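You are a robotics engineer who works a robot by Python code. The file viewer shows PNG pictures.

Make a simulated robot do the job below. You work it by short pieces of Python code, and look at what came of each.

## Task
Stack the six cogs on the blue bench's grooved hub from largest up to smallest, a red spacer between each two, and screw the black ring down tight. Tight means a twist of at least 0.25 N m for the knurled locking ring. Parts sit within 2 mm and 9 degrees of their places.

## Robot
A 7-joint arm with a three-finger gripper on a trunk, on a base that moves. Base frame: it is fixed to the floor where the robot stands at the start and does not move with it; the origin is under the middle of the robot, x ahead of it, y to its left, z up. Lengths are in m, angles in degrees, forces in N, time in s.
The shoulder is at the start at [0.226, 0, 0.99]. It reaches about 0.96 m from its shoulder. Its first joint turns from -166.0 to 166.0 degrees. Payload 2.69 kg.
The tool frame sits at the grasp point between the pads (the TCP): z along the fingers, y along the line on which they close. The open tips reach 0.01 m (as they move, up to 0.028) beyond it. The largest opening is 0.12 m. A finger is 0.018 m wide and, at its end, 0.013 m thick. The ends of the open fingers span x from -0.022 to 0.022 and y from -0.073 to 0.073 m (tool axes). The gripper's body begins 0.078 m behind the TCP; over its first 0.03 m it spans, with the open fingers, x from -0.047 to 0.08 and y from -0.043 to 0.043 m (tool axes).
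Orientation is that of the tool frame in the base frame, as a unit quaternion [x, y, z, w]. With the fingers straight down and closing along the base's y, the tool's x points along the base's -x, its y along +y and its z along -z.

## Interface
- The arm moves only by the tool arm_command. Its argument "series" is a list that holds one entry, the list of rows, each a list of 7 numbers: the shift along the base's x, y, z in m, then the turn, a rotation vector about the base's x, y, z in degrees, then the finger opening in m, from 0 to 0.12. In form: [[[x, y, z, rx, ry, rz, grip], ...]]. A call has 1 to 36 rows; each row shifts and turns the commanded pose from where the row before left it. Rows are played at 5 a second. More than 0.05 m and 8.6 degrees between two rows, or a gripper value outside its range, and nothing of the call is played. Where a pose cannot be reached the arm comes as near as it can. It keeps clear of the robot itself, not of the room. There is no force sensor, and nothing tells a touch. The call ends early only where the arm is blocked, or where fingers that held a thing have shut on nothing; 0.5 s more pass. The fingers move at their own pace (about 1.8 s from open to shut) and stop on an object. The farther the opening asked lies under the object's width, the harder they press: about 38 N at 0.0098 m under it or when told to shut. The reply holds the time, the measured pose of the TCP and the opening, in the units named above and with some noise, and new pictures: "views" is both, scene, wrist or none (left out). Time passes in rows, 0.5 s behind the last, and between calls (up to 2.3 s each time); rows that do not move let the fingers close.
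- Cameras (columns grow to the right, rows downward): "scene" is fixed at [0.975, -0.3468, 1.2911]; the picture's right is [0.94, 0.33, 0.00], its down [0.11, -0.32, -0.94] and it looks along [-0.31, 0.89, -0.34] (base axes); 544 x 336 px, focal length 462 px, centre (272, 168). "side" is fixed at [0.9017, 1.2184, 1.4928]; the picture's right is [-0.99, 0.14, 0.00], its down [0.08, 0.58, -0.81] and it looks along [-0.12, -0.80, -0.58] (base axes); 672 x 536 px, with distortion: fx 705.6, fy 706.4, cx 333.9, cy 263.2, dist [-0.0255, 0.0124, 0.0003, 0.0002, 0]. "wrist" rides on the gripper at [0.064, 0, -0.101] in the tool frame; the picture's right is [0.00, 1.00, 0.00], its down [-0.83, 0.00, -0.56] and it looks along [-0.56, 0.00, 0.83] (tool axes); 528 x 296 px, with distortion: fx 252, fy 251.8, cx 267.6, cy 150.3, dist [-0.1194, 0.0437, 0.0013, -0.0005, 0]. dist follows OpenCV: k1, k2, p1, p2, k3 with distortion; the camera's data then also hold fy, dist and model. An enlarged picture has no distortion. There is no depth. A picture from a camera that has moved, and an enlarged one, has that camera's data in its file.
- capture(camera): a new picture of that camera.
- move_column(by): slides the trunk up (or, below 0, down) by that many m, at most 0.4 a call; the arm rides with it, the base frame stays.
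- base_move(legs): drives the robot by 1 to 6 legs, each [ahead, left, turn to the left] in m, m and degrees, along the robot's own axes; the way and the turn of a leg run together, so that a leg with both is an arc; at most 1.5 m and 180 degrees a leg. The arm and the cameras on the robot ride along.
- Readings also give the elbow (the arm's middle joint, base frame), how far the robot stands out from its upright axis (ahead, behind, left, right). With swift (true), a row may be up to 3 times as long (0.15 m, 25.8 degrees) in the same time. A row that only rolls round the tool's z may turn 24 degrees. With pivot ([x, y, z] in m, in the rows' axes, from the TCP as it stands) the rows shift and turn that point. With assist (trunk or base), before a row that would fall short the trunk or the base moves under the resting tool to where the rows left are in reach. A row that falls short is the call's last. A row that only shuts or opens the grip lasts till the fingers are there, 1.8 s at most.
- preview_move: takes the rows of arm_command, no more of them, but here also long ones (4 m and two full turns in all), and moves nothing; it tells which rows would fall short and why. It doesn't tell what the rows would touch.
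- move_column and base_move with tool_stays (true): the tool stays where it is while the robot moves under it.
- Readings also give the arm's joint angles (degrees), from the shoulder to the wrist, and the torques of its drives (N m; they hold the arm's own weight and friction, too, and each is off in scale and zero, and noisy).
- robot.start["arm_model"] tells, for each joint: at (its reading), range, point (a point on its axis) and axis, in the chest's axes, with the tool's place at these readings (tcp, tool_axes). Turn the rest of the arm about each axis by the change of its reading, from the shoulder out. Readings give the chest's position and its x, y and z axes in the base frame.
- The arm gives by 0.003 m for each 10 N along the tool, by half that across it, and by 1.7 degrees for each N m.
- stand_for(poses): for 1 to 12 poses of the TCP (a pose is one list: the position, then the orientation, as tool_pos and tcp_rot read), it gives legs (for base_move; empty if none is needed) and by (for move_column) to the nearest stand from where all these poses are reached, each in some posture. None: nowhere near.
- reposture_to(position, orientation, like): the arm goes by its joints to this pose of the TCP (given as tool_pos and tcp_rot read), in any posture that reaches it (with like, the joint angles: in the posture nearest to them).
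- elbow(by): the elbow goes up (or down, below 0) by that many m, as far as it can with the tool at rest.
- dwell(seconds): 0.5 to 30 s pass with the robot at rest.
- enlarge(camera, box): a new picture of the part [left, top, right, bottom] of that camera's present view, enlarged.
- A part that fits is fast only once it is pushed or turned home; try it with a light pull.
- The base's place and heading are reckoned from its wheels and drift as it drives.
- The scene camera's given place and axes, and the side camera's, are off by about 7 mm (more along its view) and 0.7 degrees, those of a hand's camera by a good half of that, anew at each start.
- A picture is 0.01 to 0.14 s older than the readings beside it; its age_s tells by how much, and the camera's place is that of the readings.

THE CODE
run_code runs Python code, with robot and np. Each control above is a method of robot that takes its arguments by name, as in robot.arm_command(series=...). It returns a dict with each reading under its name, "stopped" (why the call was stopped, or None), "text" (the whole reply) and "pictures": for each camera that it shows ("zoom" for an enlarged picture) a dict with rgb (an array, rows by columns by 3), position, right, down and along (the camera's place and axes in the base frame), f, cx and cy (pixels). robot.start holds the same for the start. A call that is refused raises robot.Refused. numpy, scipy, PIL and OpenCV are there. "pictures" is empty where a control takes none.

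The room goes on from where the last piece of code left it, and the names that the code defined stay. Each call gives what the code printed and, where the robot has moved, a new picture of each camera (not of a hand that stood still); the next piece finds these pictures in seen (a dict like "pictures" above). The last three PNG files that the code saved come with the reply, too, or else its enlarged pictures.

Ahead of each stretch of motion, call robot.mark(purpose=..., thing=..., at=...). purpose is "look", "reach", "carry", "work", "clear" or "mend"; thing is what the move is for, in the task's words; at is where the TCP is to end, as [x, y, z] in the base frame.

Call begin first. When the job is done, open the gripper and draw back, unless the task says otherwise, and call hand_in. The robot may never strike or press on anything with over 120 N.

Request:
begin()

```text
The code runs in /workdir/runs/start0.
clock: 0.0
tool_pos: [0.3997, 0.258, 1.1176]
tcp_rot: [-0.001, 1.0, 0.0, 0.0]
gripper_width: 0.12
joint angles: [9.9, 117.4, -47.2, 108.5, -46.0, 115.2, -60.1]
joint torques: [0.26, 13.25, 8.02, -4.69, -0.1, -0.01, 0.01]
elbow: [0.5327, -0.027, 1.176]
trunk travel left (down, up): [-0.567, 0.046]
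robot x, y, heading: [-0.0006, 0.0004, 0.1]
stands out: [0.612, 0.306, 0.34, 0.306]
chest position: [0.1263, 0.0001, 0.9906]
chest axes: [[1.0, 0.0, 0.0], [0.0, 1.0, 0.0], [0.0, 0.0, 1.0]]
at 0 s; pictures: scene, wrist, side
```

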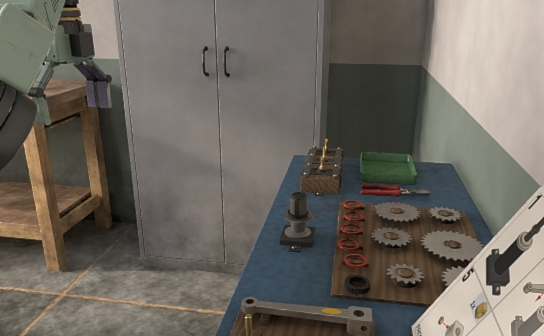

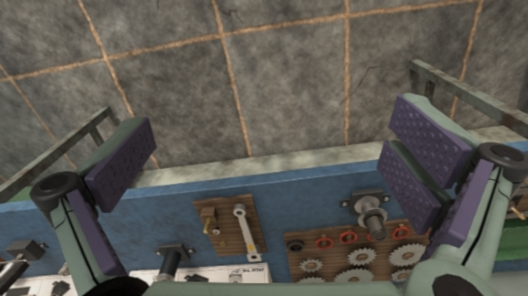

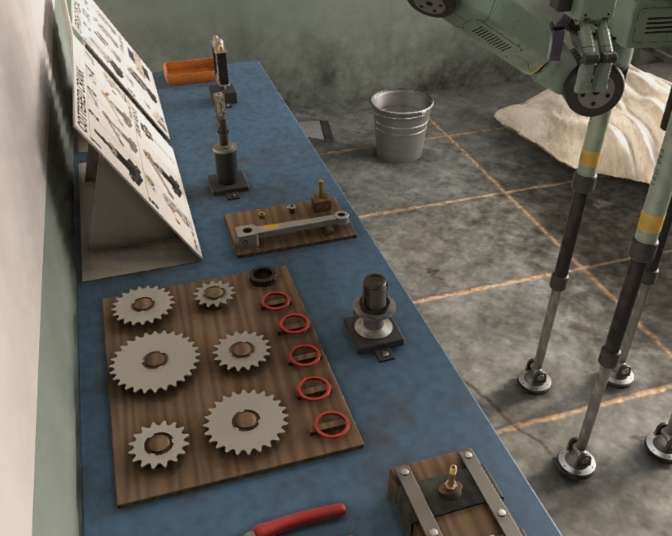

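```python
import json
s=robot.start
for k,v in s.items():
    if k!='pictures': print(k, v)
for c,p in s['pictures'].items():
    print(c,{k:v for k,v in p.items() if k!='rgb'})
r=robot.enlarge(camera='side',box=[90,250,400,500])
print({k:v for k,v in r['pictures']['zoom'].items() if k!='rgb'}, r['pictures']['zoom']['rgb'].shape)
r=robot.enlarge(camera='side',box=[320,260,440,370])
r=robot.enlarge(camera='scene',box=[260,170,500,320])
```

```text
stopped None
text clock: 0.0
tool_pos: [0.3997, 0.258, 1.1176]
tcp_rot: [-0.001, 1.0, 0.0, 0.0]
gripper_width: 0.12
joint angles: [9.9, 117.4, -47.2, 108.5, -46.0, 115.2, -60.1]
joint torques: [0.26, 13.25, 8.02, -4.69, -0.1, -0.01, 0.01]
elbow: [0.5327, -0.027, 1.176]
trunk travel left (down, up): [-0.567, 0.046]
robot x, y, heading: [-0.0006, 0.0004, 0.1]
stands out: [0.612, 0.306, 0.34, 0.306]
chest position: [0.1263, 0.0001, 0.9906]
chest axes: [[1.0, 0.0, 0.0], [0.0, 1.0, 0.0], [0.0, 0.0, 1.0]]
clock 0.0
tool_pos [0.3997, 0.258, 1.1176]
tcp_rot [-0.001, 1.0, 0.0, 0.0]
gripper_width 0.12
joint angles [9.9, 117.4, -47.2, 108.5, -46.0, 115.2, -60.1]
joint torques [0.26, 13.25, 8.02, -4.69, -0.1, -0.01, 0.01]
elbow [0.5327, -0.027, 1.176]
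trunk travel left (down, up) [-0.567, 0.046]
robot x, y, heading [-0.0006, 0.0004, 0.1]
stands out [0.612, 0.306, 0.34, 0.306]
chest position [0.1263, 0.0001, 0.9906]
chest axes [[1.0, 0.0, 0.0], [0.0, 1.0, 0.0], [0.0, 0.0, 1.0]]
arm_model {'at': [9.89, 117.44, -47.17, 108.54, -46.0, 115.16, -60.12], 'range': [[-164.0, 164.0], [-66.0, 124.0], [-147.0, 147.0], [2.0, 147.0], [-164.0, 164.0], [-115.0, 115.0], [-172.0, 172.0]], 'point': [[0.1, 0.0, 0.1], [0.1, 0.0, 0.0], [0.1944, -0.0165, 0.0498], [0.4083, -0.0275, 0.1872], [0.3835, 0.0665, 0.2584], [0.2731, 0.2585, 0.3625], [0.2731, 0.2586, 0.2925]], 'axis': [[0.0, 0.0, -1.0], [-0.1718, -0.9851, 0.0], [0.8743, -0.1525, 0.4608], [-0.4497, -0.6116, 0.6509], [-0.4511, 0.7845, 0.4255], [-0.8669, -0.4984, -0.0001], [-0.0001, 0.0003, -1.0]], 'slides': [False, False, False, False, False, False, False], 'tcp': [0.2731, 0.2586, 0.1271], 'tool_axes': [[-1.0, -0.0004, 0.0001], [-0.0004, 1.0, 0.0003], [-0.0001, 0.0003, -1.0]]}
scene {'position': array([ 0.975 , -0.3468,  1.2911]), 'right': array([0.9426, 0.334 , 0.    ]), 'down': array([ 0.1136, -0.3205, -0.9404]), 'along': array([-0.3141,  0.8864, -0.34  ]), 'f': 461.6, 'cx': 272.0, 'cy': 168.0, 'age_s': 0.121}
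wrist {'position': array([0.3355, 0.2582, 1.2184]), 'right': array([-4.2e-03,  1.0e+00, -9.0e-04]), 'down': array([0.8314, 0.004 , 0.5557]), 'along': array([ 0.5557,  0.0016, -0.8314]), 'f': 252.0, 'cx': 267.6, 'cy': 150.3, 'fy': 251.8, 'dist': array([-0.1194,  0.0437,  0.0013, -0.0005,  0.    ]), 'model': 'radial', 'age_s': 0.107}
side {'position': array([0.9017, 1.2184, 1.4928]), 'right': array([-0.9897,  0.1434,  0.    ]), 'down': array([ 0.0836,  0.5768, -0.8126]), 'along': array([-0.1165, -0.8042, -0.5828]), 'f': 705.6, 'cx': 333.9, 'cy': 263.2, 'fy': 706.4, 'dist': array([-0.0255,  0.0124,  0.0003,  0.0002,  0.    ]), 'model': 'radial', 'age_s': 0.126}
{'position': array([0.9017, 1.2184, 1.4928]), 'right': array([-0.9897,  0.1434,  0.    ]), 'down': array([ 0.0836,  0.5768, -0.8126]), 'along': array([-0.1165, -0.8042, -0.5828]), 'f': 1511.1, 'cx': 527.5, 'cy': 28.4, 'age_s': 0.126} (538, 672, 3)
at 0 s; pictures: 002_zoom.png, 003_zoom.png, 004_zoom.png
```

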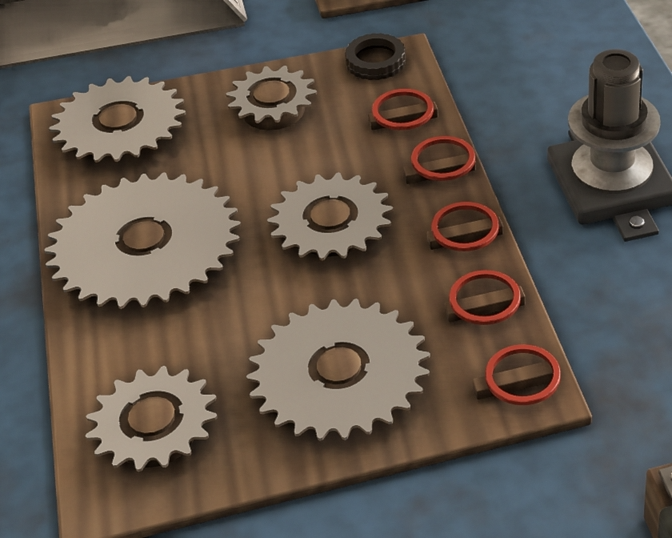

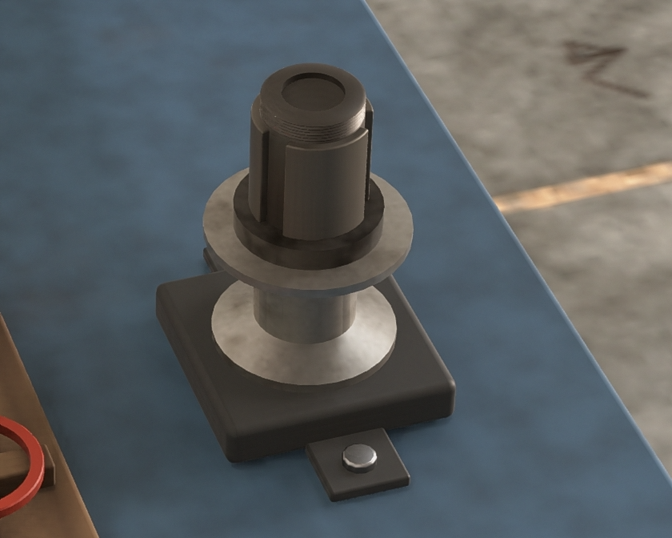

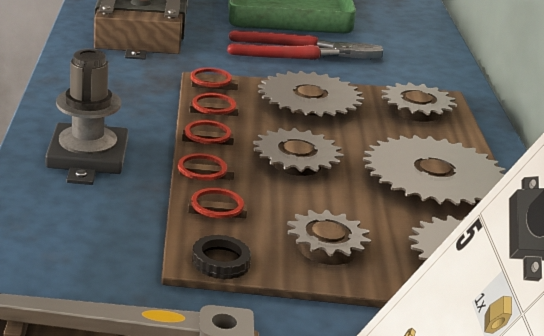

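```python
from PIL import Image
import cv2
def zoom(cam,box):
    return robot.enlarge(camera=cam,box=box)['pictures']['zoom']
def save(img,name):
    Image.fromarray(np.asarray(img).astype(np.uint8)).save(name)
cog_px={'A':(155,361),'B':(246,421),'C':(143,304),'D':(242,350),'E':(159,444),'F':(214,293)}
Z={}
for k,(u,v) in cog_px.items():
    Z[k]=zoom('side',[u-56,v-45,u+56,v+45])
    print(k,Z[k]['rgb'].shape,Z[k]['f'],Z[k]['cx'],Z[k]['cy'])
save(np.hstack([Z['A']['rgb'],Z['B']['rgb']]),'a.png')
save(np.hstack([Z['C']['rgb'],Z['D']['rgb']]),'b.png')
save(np.hstack([Z['E']['rgb'],Z['F']['rgb']]),'c.png')
```

```text
A (538, 672, 3) 4196.6 1402.8 -313.9
B (538, 672, 3) 4196.6 860.2 -670.7
C (538, 672, 3) 4208.1 1477.3 25.0
D (538, 672, 3) 4208.1 884.9 -249.2
E (538, 672, 3) 4181.3 1376.4 -805.3
F (538, 672, 3) 4211.9 1052.6 90.5
at 0 s; pictures: a.png, b.png, c.png
```

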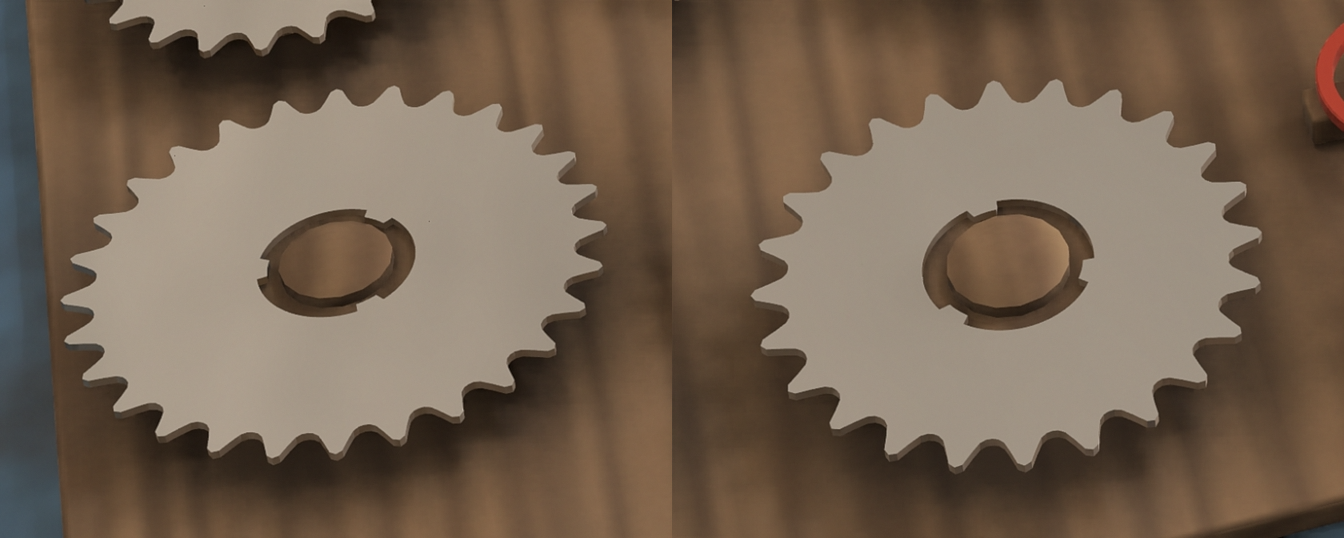

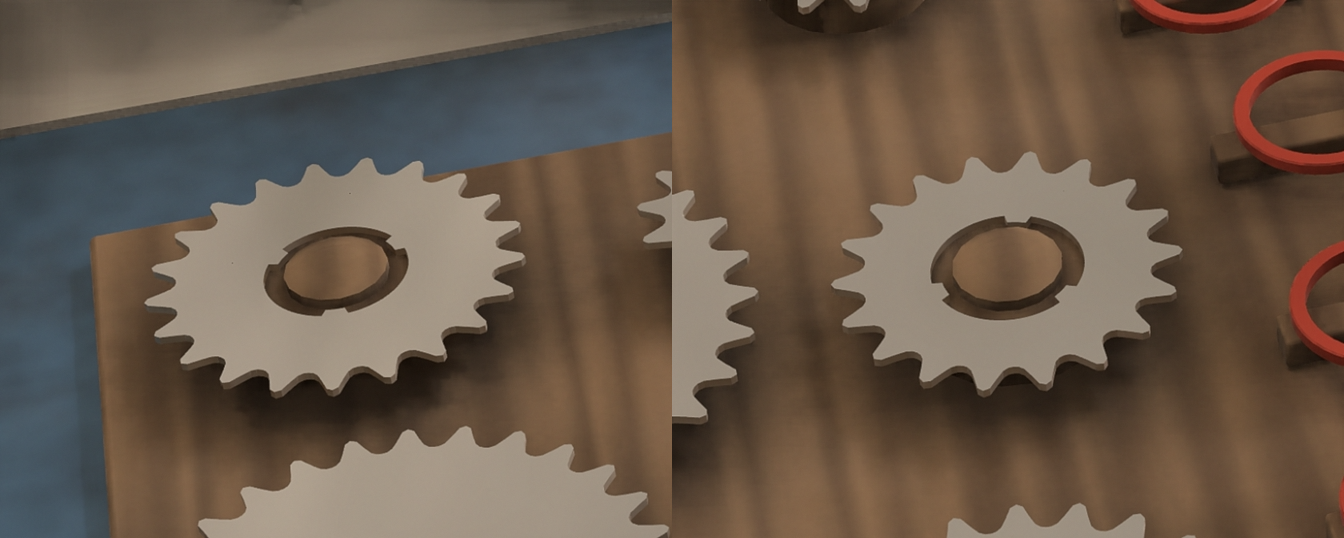

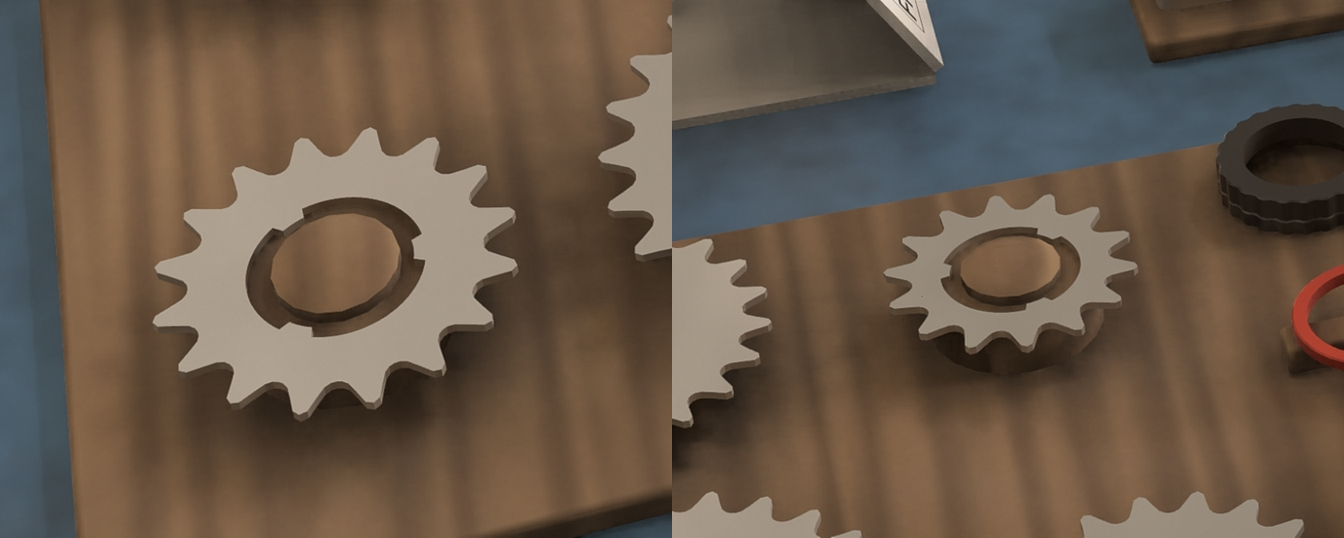

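```python
Z['hub_side']=zoom('side',[375-56,305-45,375+56,305+45])
Z['hub_scene']=zoom('scene',[298-45,215-28,298+45,215+28])
Z['ring_side']=zoom('side',[270-56,295-45,270+56,295+45])
Z['ring_scene']=zoom('scene',[357-45,273-28,357+45,273+28])
Z['hub_wrist']=zoom('wrist',[372-44,215-25,372+44,215+25])
def up(img,s): return cv2.resize(img,None,fx=s,fy=s,interpolation=cv2.INTER_CUBIC)
def gam(img,g=0.6): return (255*(img/255.)**g).astype(np.uint8)
save(gam(up(Z['hub_side']['rgb'],2)),'a.png')
save(gam(up(Z['hub_scene']['rgb'],2.5)),'b.png')
save(gam(up(Z['hub_wrist']['rgb'],2.5)),'c.png')
```

```text
at 0 s; pictures: a.png, b.png, c.png
```

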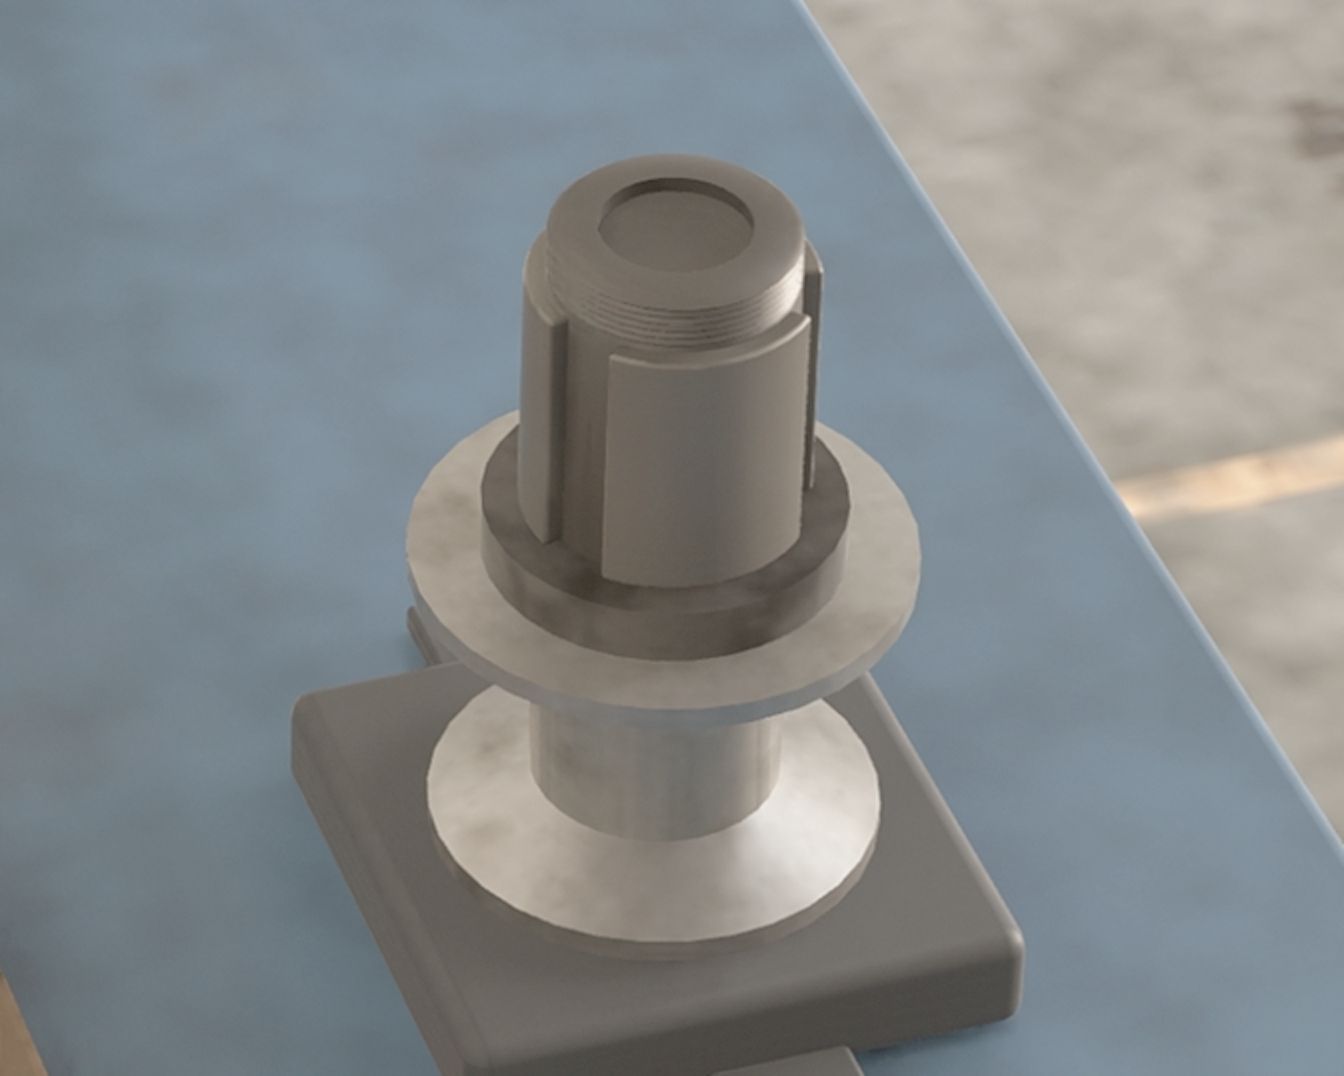

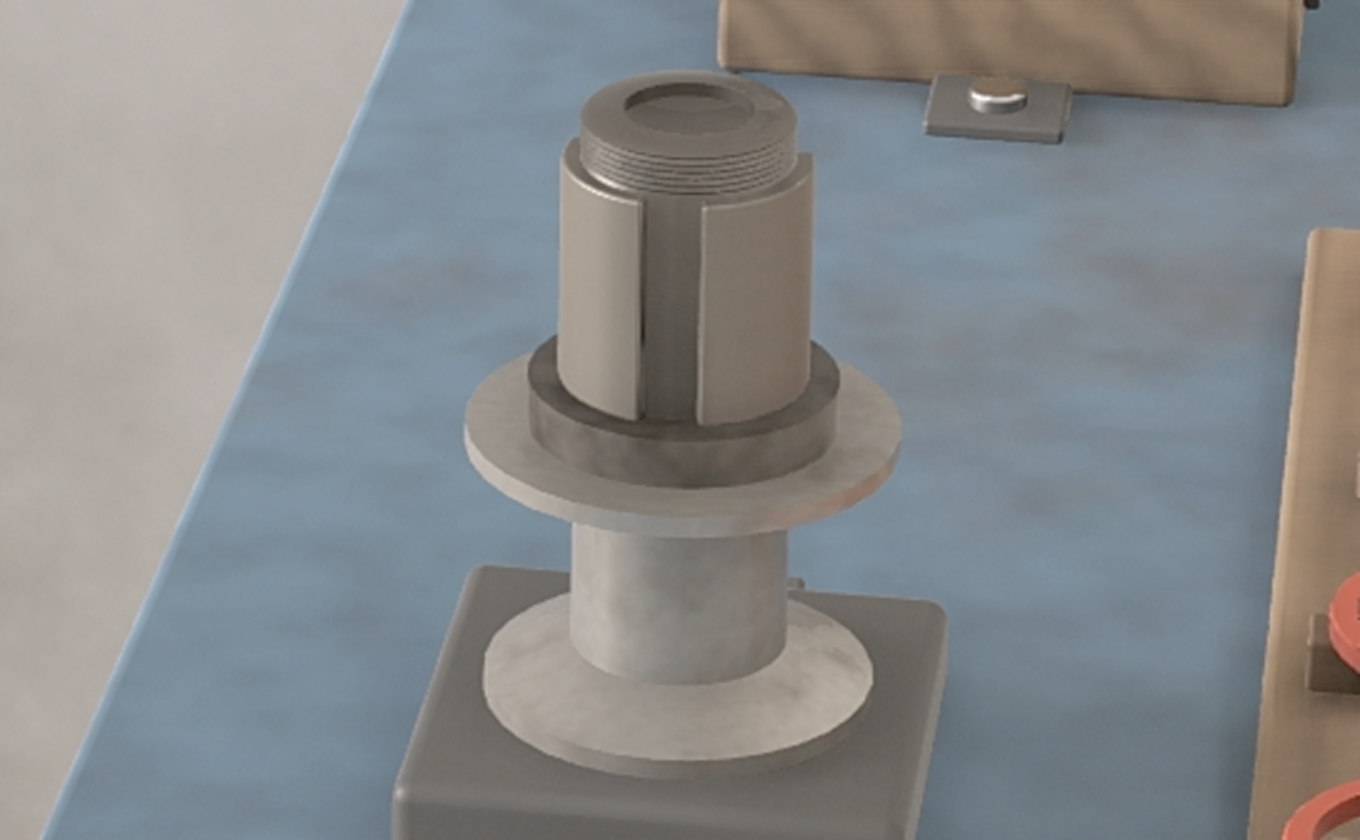

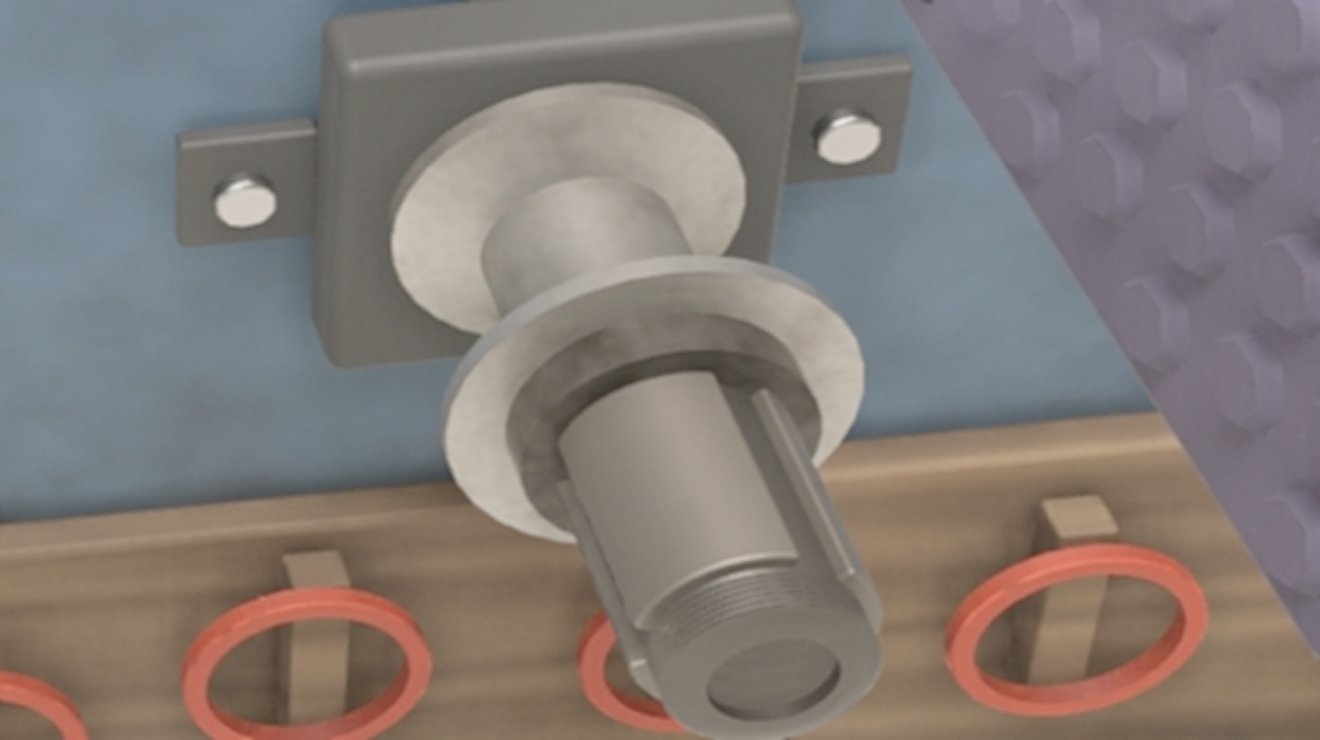

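```python
from scipy.spatial.transform import Rotation as Rot
from scipy.optimize import least_squares
np.set_printoptions(precision=4,suppress=True,linewidth=150)
def camR(p): 
    M=np.array([p['right'],p['down'],p['along']],float).T
    U,_,Vt=np.linalg.svd(M); return U@Vt
def norm_pt(p,u,v):
    if 'dist' in p and p.get('dist') is not None:
        K=np.array([[p['f'],0,p['cx']],[0,p.get('fy',p['f']),p['cy']],[0,0,1]])
        x,y=cv2.undistortPoints(np.array([[[u,v]]],float),K,np.array(p['dist']))[0,0]
    else: x,y=(u-p['cx'])/p['f'],(v-p['cy'])/p['f']
    return np.array([x,y,1.])
def ray(p,u,v):
    d=camR(p)@norm_pt(p,u,v); return np.array(p['position'],float),d/np.linalg.norm(d)
def tri(rays):
    A=np.zeros((3,3));b=np.zeros(3)
    for o,d in rays:
        M=np.eye(3)-np.outer(d,d);A+=M;b+=M@o
    X=np.linalg.solve(A,b)
    return X,[np.linalg.norm(np.cross(X-o,d)) for o,d in rays]
def onz(p,u,v,z):
    o,d=ray(p,u,v); return o+d*(z-o[2])/d[2]
rs=[ray(Z['hub_side'],676/2,224/2),ray(Z['hub_scene'],689/2.5,108/2.5),ray(Z['hub_wrist'],773/2.5,680/2.5)]
print(tri(rs),tri(rs[:2]))
save(gam(up(Z['ring_side']['rgb'],2)),'a.png')
save(gam(up(Z['ring_scene']['rgb'],2.5)),'b.png')
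Z['board_wrist']=zoom('wrist',[280,200,440,296])
save(gam(up(Z['board_wrist']['rgb'],2.5)),'c.png')
```

```text
(array([0.7377, 0.4782, 0.9231]), [np.float64(0.0015388621545770313), np.float64(0.0025679766215853015), np.float64(0.0034534284146965234)]) (array([0.7389, 0.4788, 0.9253]), [np.float64(0.0004493941242945477), np.float64(0.00044939412429459717)])
at 0 s; pictures: a.png, b.png, c.png
```

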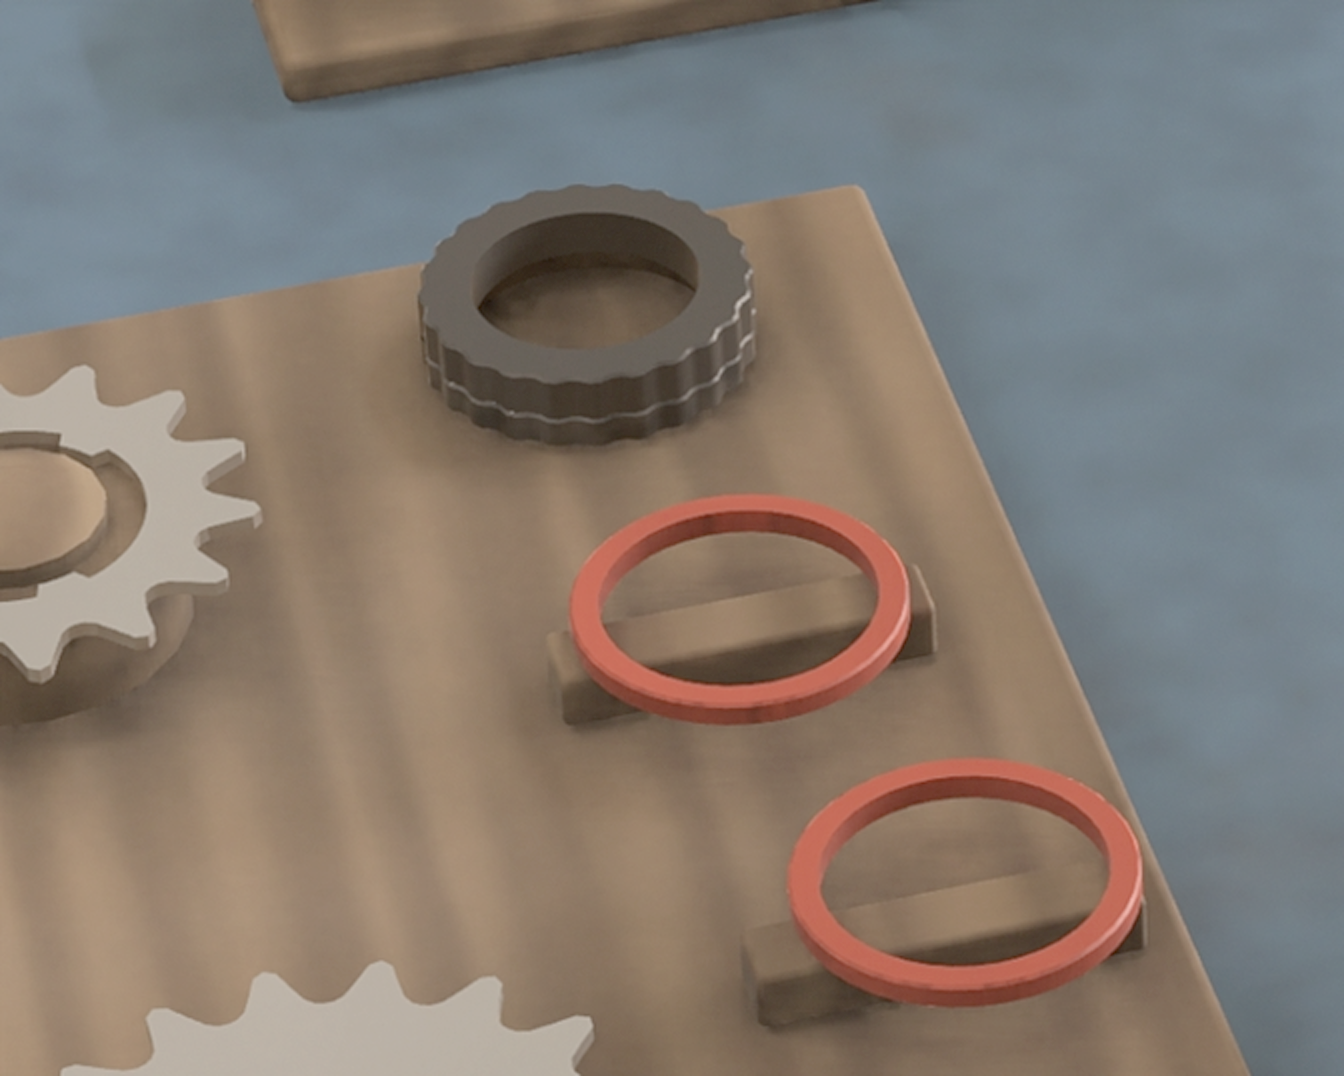

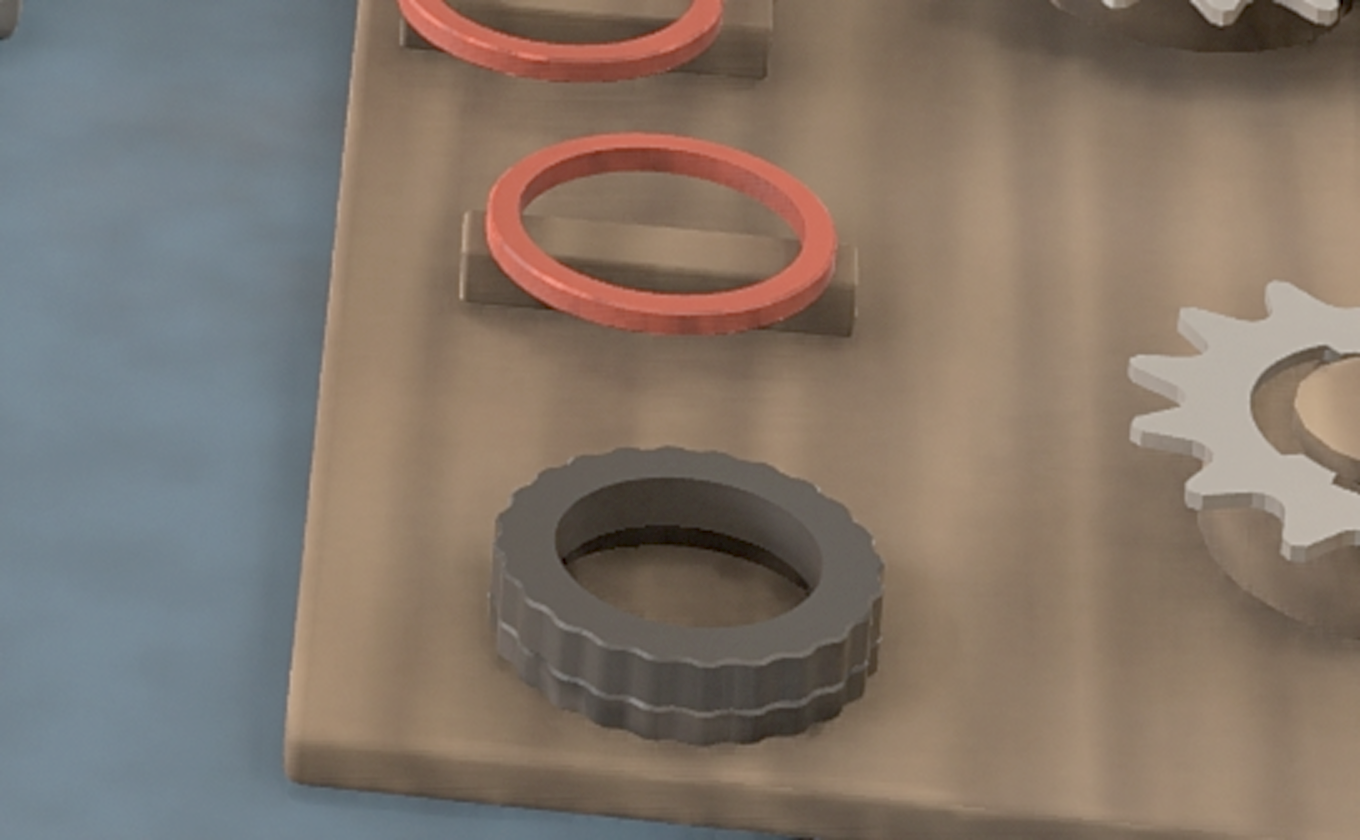

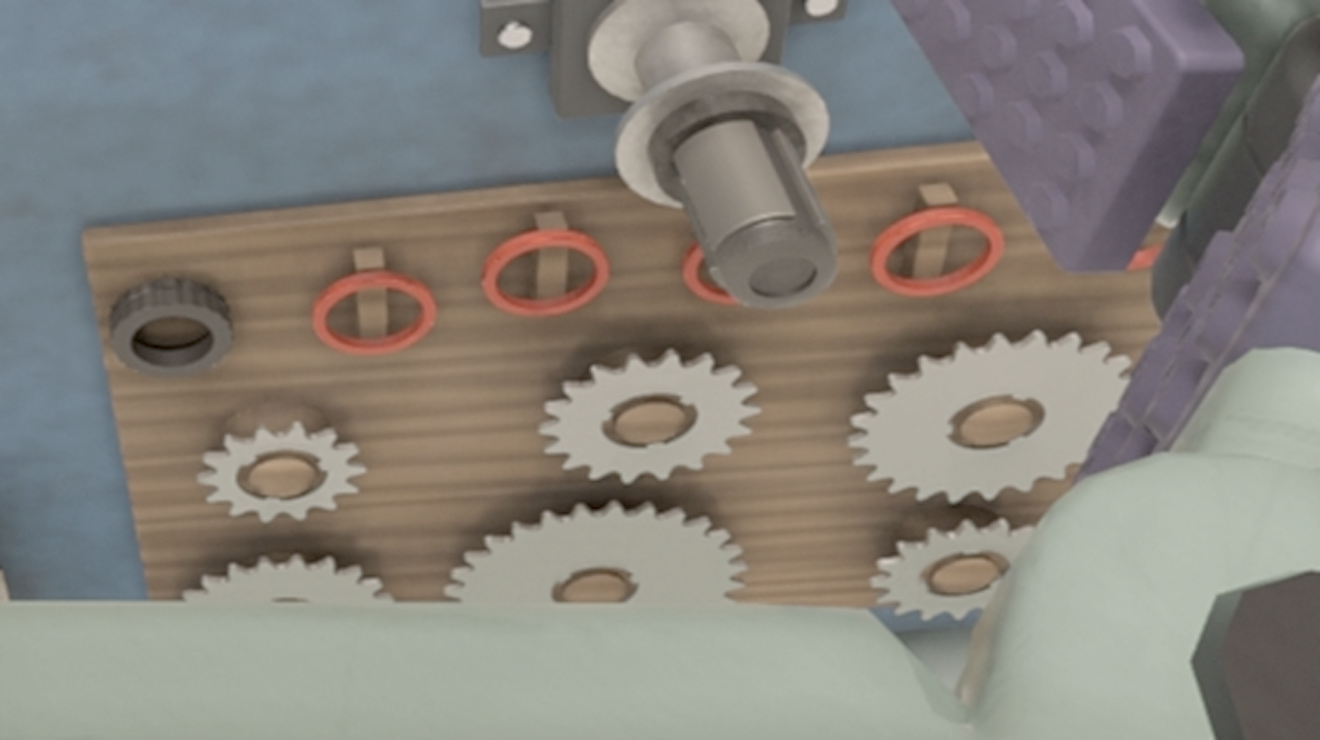

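```python
cog_px_scene={'A':(453,245),'B':(397,211),'D':(391,236),'E':(445,214),'F':(405,273),'C':(460,275)}
for k,(u,v) in cog_px_scene.items():
    Z[k+'_scene']=zoom('scene',[u-45,v-28,u+45,v+28])
save(np.vstack([np.hstack([Z['A_scene']['rgb'],Z['B_scene']['rgb']]),np.hstack([Z['C_scene']['rgb'],Z['D_scene']['rgb']]),np.hstack([Z['E_scene']['rgb'],Z['F_scene']['rgb']])]),'a.png')
p1=zoom('side',[50,0,250,290]); p2=zoom('scene',[400,180,544,336])
save(up(p1['rgb'],2),'b.png')
g1=zoom('side',[520,0,660,125]); g2=zoom('scene',[10,20,150,130])
print(g1['rgb'].shape,g2['rgb'].shape)
def hs(imgs):
    H=max(i.shape[0] for i in imgs)
    return np.hstack([np.pad(i,((0,H-i.shape[0]),(0,0),(0,0))) for i in imgs])
def vs(imgs):
    W=max(i.shape[1] for i in imgs)
    return np.vstack([np.pad(i,((0,0),(0,W-i.shape[1]),(0,0))) for i in imgs])
save(gam(hs([g1['rgb'],up(g2['rgb'],1.6)])),'c.png')
```

```text
(538, 672, 3) (336, 544, 3)
at 0 s; pictures: a.png, b.png, c.png
```

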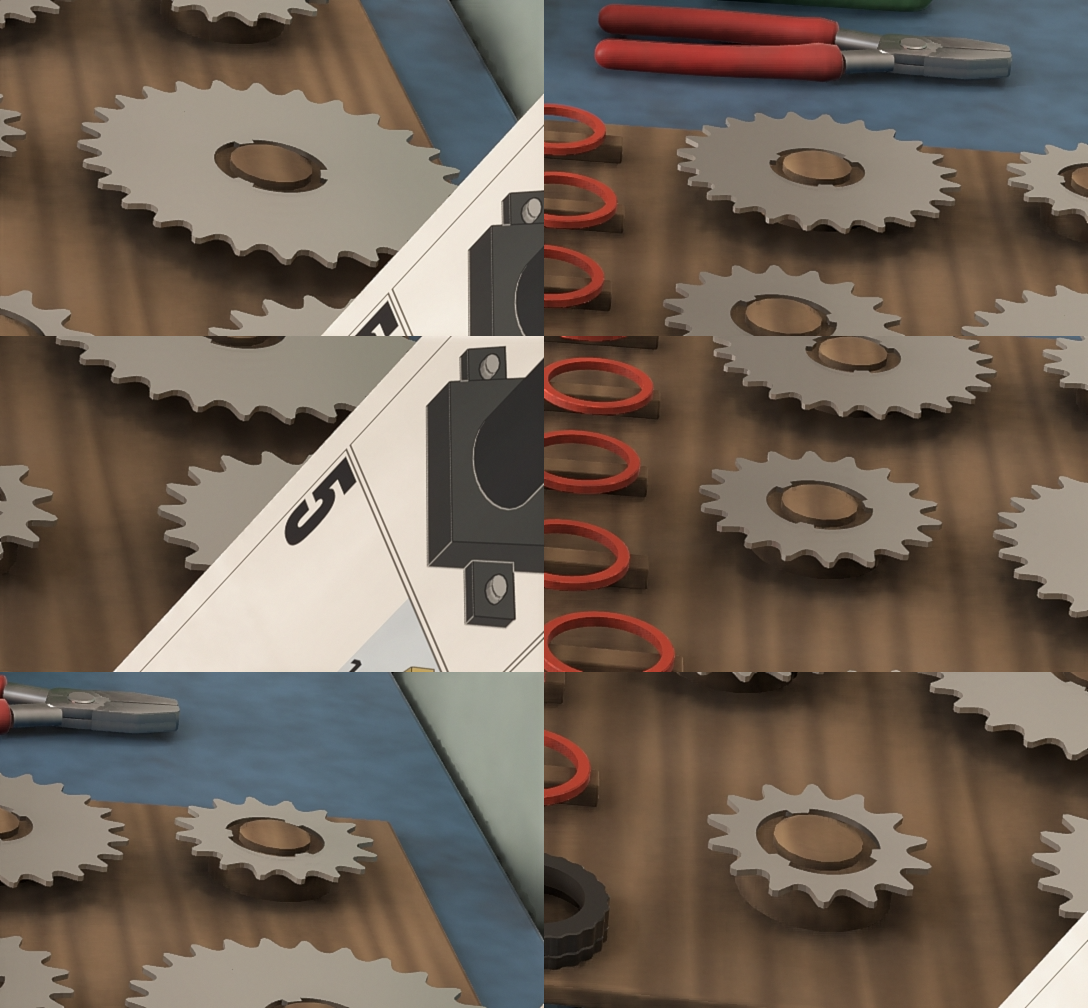

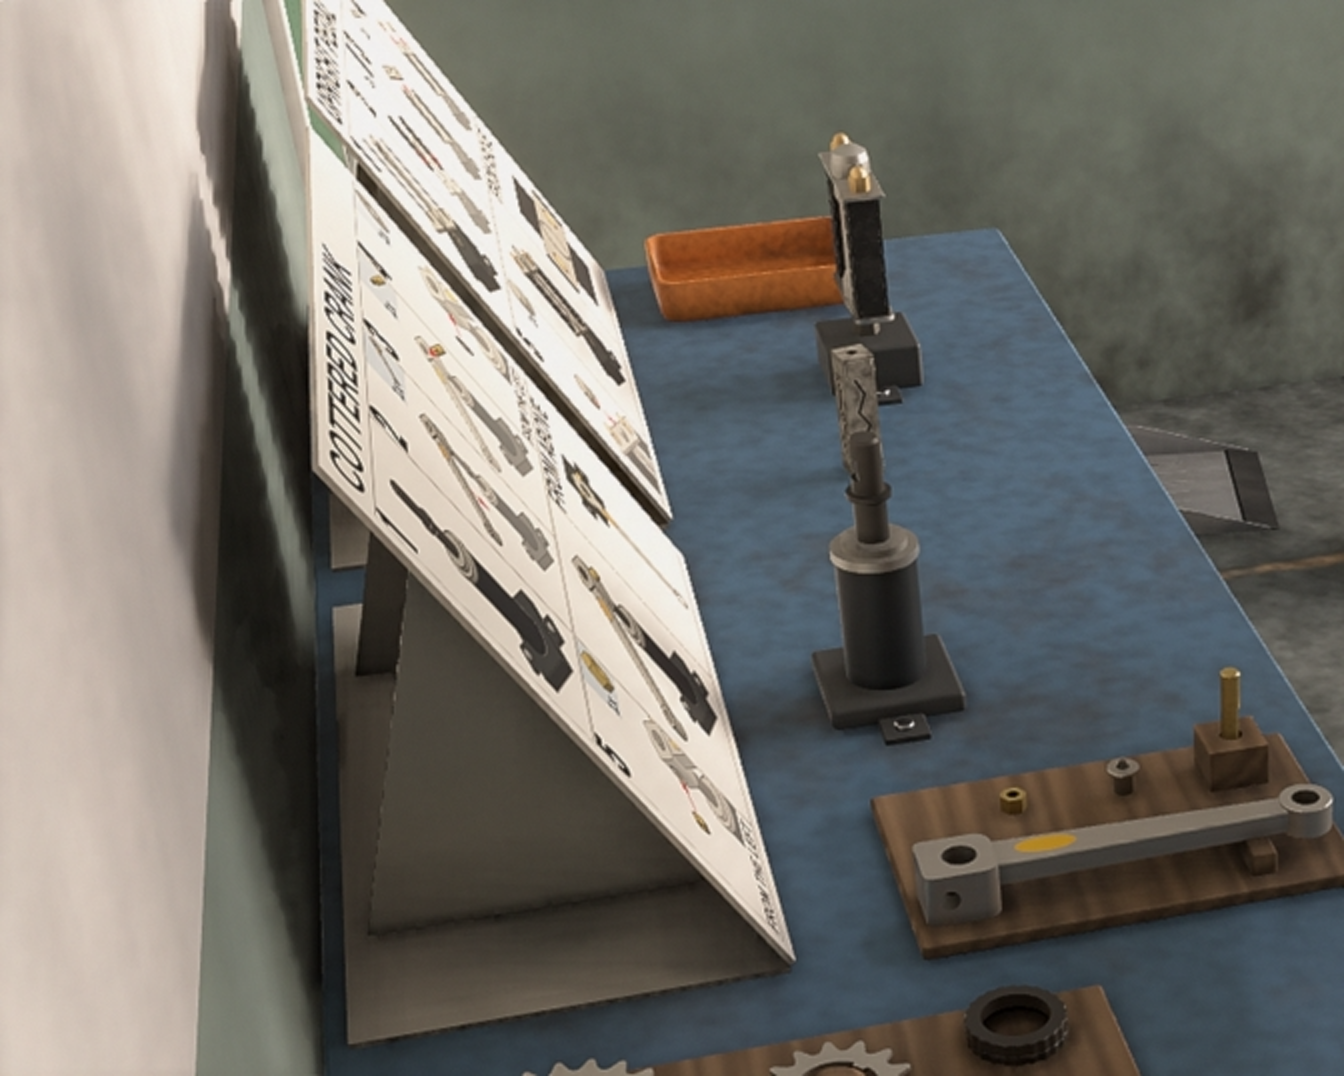

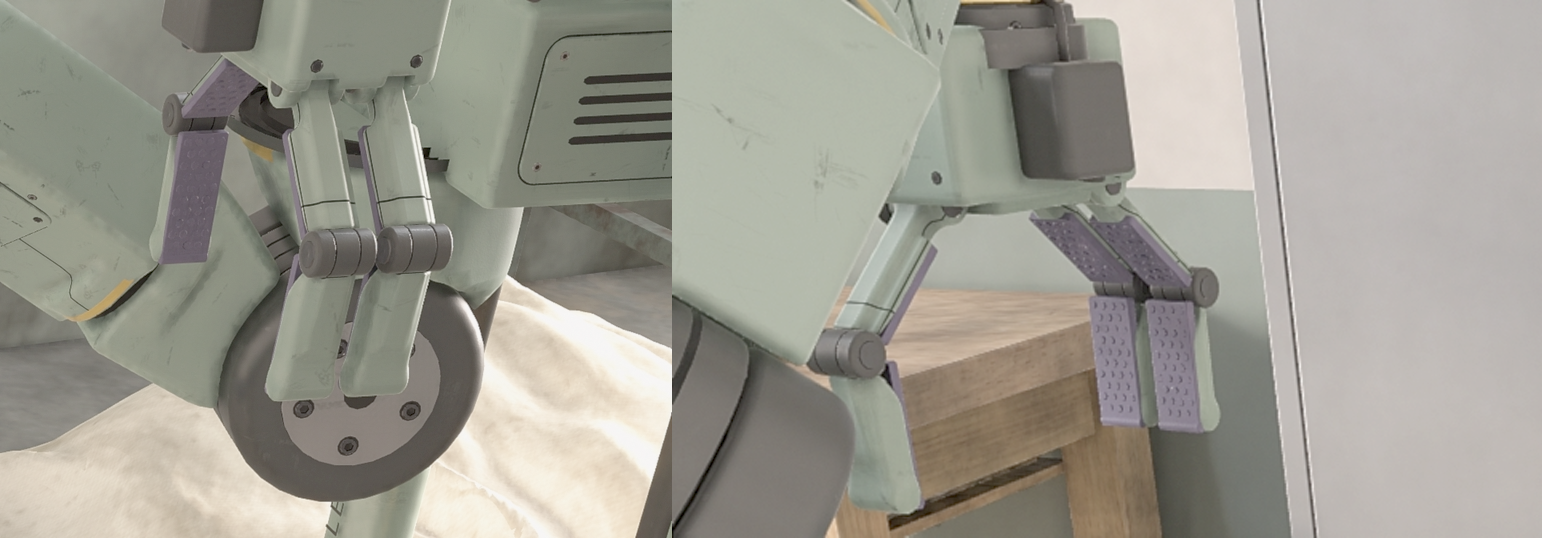

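```python
from scipy import ndimage as ndi
def proj(p,X):
    X=np.atleast_2d(X); c=(X-np.array(p['position']))@camR(p)
    x,y=c[:,0]/c[:,2],c[:,1]/c[:,2]
    if p.get('dist') is not None:
        k1,k2,p1,p2,k3=p['dist'];r2=x*x+y*y;f=1+k1*r2+k2*r2**2+k3*r2**3
        x,y=x*f+2*p1*x*y+p2*(r2+2*x*x),y*f+p1*(r2+2*y*y)+2*p2*x*y
    return np.stack([p['f']*x+p['cx'],p.get('fy',p['f'])*y+p['cy']],1)
def rect(p,c,z,half,res=0.0002):
    n=int(2*half/res); g=(np.arange(n)-(n-1)/2)*res
    XX,YY=np.meshgrid(c[0]+g,c[1]-g)
    uv=proj(p,np.stack([XX.ravel(),YY.ravel(),np.full(n*n,z)],1)).reshape(n,n,2).astype(np.float32)
    return cv2.remap(p['rgb'],uv[...,0]-0.5,uv[...,1]-0.5,cv2.INTER_CUBIC)
cs={'A':((336,262),(271,165)),'B':((336,264),(273,166)),'D':((336,268),(275,167)),'E':((336,267),(275,164)),'F':((339,269),(274,168))}
C0={}
for k,(a,b) in cs.items():
    X,e=tri([ray(Z[k],*a),ray(Z[k+'_scene'],*b)]);print(k,X,e[0]);C0[k]=X
zc=np.mean([v[2] for v in C0.values()])
C0['C']=onz(Z['C'],336,271,zc);print(C0['C'])
ims=[rect(Z[k],C0[k],C0[k][2],0.06,0.00025) for k in 'ABCDEF']
save(vs([hs(ims[:3]),hs(ims[3:])]),'a.png')
print('ring',tri([ray(Z['ring_side'],586/2,281/2),ray(Z['ring_scene'],689/2.5,553/2.5)]))
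print('sp1',tri([ray(Z['ring_side'],740/2,597/2),ray(Z['ring_scene'],662/2.5,222/2.5)]))
print('board corner',tri([ray(Z['ring_side'],860/2,185/2),ray(Z['ring_scene'],285/2.5,740/2.5)]))
```

```text
A [1.0393 0.5121 0.849 ] 0.0016737493558521407
B [0.9243 0.6339 0.8491] 0.0009646105065697686
D [0.9244 0.5092 0.8489] 0.0011945245714403599
E [1.0261 0.6552 0.849 ] 0.0013821824502782856
F [0.9605 0.3795 0.8488] 0.001732916773571067
[1.0618 0.3917 0.849 ]
ring (array([0.8863, 0.3339, 0.8433]), [np.float64(0.0015484535177061314), np.float64(0.001548453517706116)])
sp1 (array([0.8715, 0.4029, 0.8439]), [np.float64(0.001364543111803926), np.float64(0.001364543111804087)])
board corner (array([0.848 , 0.301 , 0.8312]), [np.float64(0.0012736078039756505), np.float64(0.0012736078039755417)])
at 0 s; pictures: a.png
```

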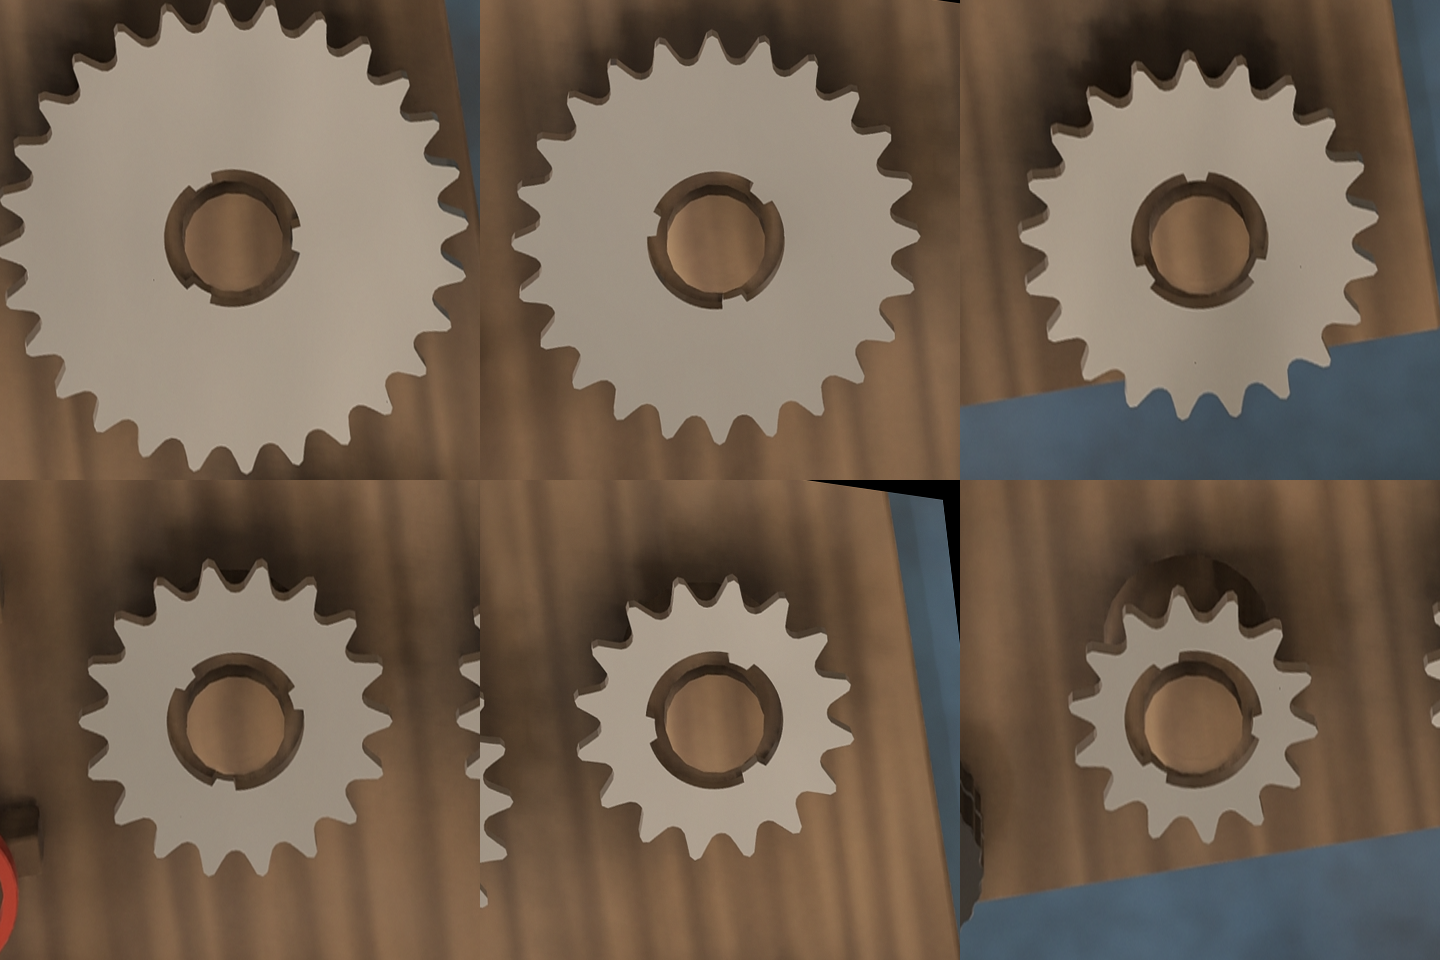

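```python
from PIL import ImageDraw
def samp(img,uv,order=1):
    return ndi.map_coordinates(img,[uv[...,1]-0.5,uv[...,0]-0.5],order=order,mode='nearest')
def polar(p,c,z,r0,r1,dr=0.00005,da=0.25,ch=None):
    rr=np.arange(r0,r1,dr);aa=np.radians(np.arange(0,360,da))
    Rr,Aa=np.meshgrid(rr,aa,indexing='ij')
    X=np.stack([c[0]+Rr*np.cos(Aa),c[1]+Rr*np.sin(Aa),np.full(Rr.shape,z)],-1)
    uv=proj(p,X.reshape(-1,3)).reshape(Rr.shape+(2,))
    return np.stack([samp(p['rgb'][...,i].astype(float),uv) for i in range(3)],-1),rr,aa
def fitcirc(P):
    A=np.c_[2*P,np.ones(len(P))];s=np.linalg.lstsq(A,(P**2).sum(1),rcond=None)[0]
    return s[:2],np.sqrt(s[2]+s[0]**2+s[1]**2)
ims=[];COG={}
for k in 'ABCDEF':
    c=C0[k][:2].copy()
    for it in range(3):
        im,rr,aa=polar(Z[k],c,0.849,0.0135,0.0205)
        b=im[...,2]; top=np.median(b[-5:],0); 
        r=np.zeros(len(aa))
        for j in range(len(aa)):
            th=0.5*(top[j]+40); i=np.where(b[:,j]<th)[0]
            i=i[-1] if len(i) else 0; i=min(i,len(rr)-2)
            r[j]=rr[i]+(th-b[i,j])/(b[i+1,j]-b[i,j]+1e-9)*0.00005
        P=np.c_[r*np.cos(aa),r*np.sin(aa)]
        m=np.ones(len(r),bool)
        for q in range(8):
            cc,R=fitcirc(P[m]); d=np.linalg.norm(P-cc,axis=1)-R; m=d>-0.0003
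        c=c+cc
    key=r<R-0.0009
    lab,n=ndi.label(np.r_[key,key]); ks=[]
    for i in range(1,n+1):
        idx=np.where(lab==i)[0]
        if idx[0]>0 and idx[0]<=len(key) and len(idx)>20: ks.append(((idx.mean()*0.25)%360,len(idx)*0.25,np.median(np.r_[r,r][idx])*1000))
    ims.append(im)
    # outer
    R0={'A':.0587,'B':.0507,'C':.0447,'D':.0387,'E':.0347,'F':.0307}[k]
    im2,rr2,aa=polar(Z[k],c,0.849,R0-0.009,R0+0.003)
    b=im2[...,2]*0.5+im2[...,0]*0.5; top=np.median(b[:5],0); ro=np.zeros(len(aa))
    for j in range(len(aa)):
        th=0.5*(top[j]+75); i=np.where(b[:,j]<th)[0]; i=i[0] if len(i) else len(rr2)-1
        ro[j]=rr2[i]
    Fo=np.fft.rfft(ro); N=np.argmax(abs(Fo[5:]))+5; ph=np.degrees(-np.angle(Fo[N]))/N
    print(k,c,'Rhole',R,'keys',np.round(ks,2).tolist(),'N',N,'tooth ph',ph,'rmax',np.percentile(ro,93),'rmin',np.percentile(ro,5),'ecc',2*Fo[1]/len(ro)*1000,2*abs(Fo[2])/len(ro)*1000)
    COG[k]=dict(c=c,N=N,ph=ph,keys=ks,ro=ro,R=np.percentile(ro,93))
save(vs(ims),'a.png')
```

```text
A [-665629.1129   53274.4069] Rhole 424999.9865000001 keys [] N 5 tooth ph -0.0 rmax 0.061700000000000345 rmin 0.061700000000000345 ecc 0j 0.0
B [0.9233 0.6337] Rhole 0.01717361896966047 keys [[46.12, 20.5, 14.97], [166.12, 20.5, 14.89], [286.0, 20.75, 14.93]] N 24 tooth ph 1.0966380436482026 rmax 0.050950000000000266 rmin 0.04415000000000007 ecc (-0.03466501396907651+0.05300968252790189j) 0.06678206311068229
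C [1.0618 0.3917] Rhole 0.01715888766675411 keys [[93.0, 19.75, 14.91], [213.25, 19.75, 14.95], [333.0, 19.75, 14.9]] N 21 tooth ph 7.404109205200138 rmax 0.04500000000000026 rmin 0.03820000000000007 ecc (-0.0736923252581593+0.09089349808810902j) 0.11268983666043936
D [0.9233 0.5089] Rhole 0.017172361282421056 keys [[20.12, 19.0, 14.97], [140.12, 19.0, 14.91], [260.38, 19.0, 14.95]] N 18 tooth ph 0.11808840383409855 rmax 0.039050000000000265 rmin 0.03225000000000007 ecc (0.02966010510598853+0.07445467991422385j) 0.06641698575354411
E [1.0247 0.6551] Rhole 0.017178925242664154 keys [[66.5, 21.75, 14.97], [188.0, 21.25, 14.92], [307.0, 21.25, 14.86]] N 16 tooth ph -7.894986123367491 rmax 0.03510000000000027 rmin 0.028300000000000075 ecc (-0.026693310466542948+0.04202660866742754j) 0.053659459484478436
F [0.6761 0.6117] Rhole 175001.229958623 keys [] N 7 tooth ph -15.55357142857143 rmax 0.021700000000000004 rmin 0.021700000000000004 ecc 0j 1.0503114074737239e-15
at 0 s; pictures: a.png
```

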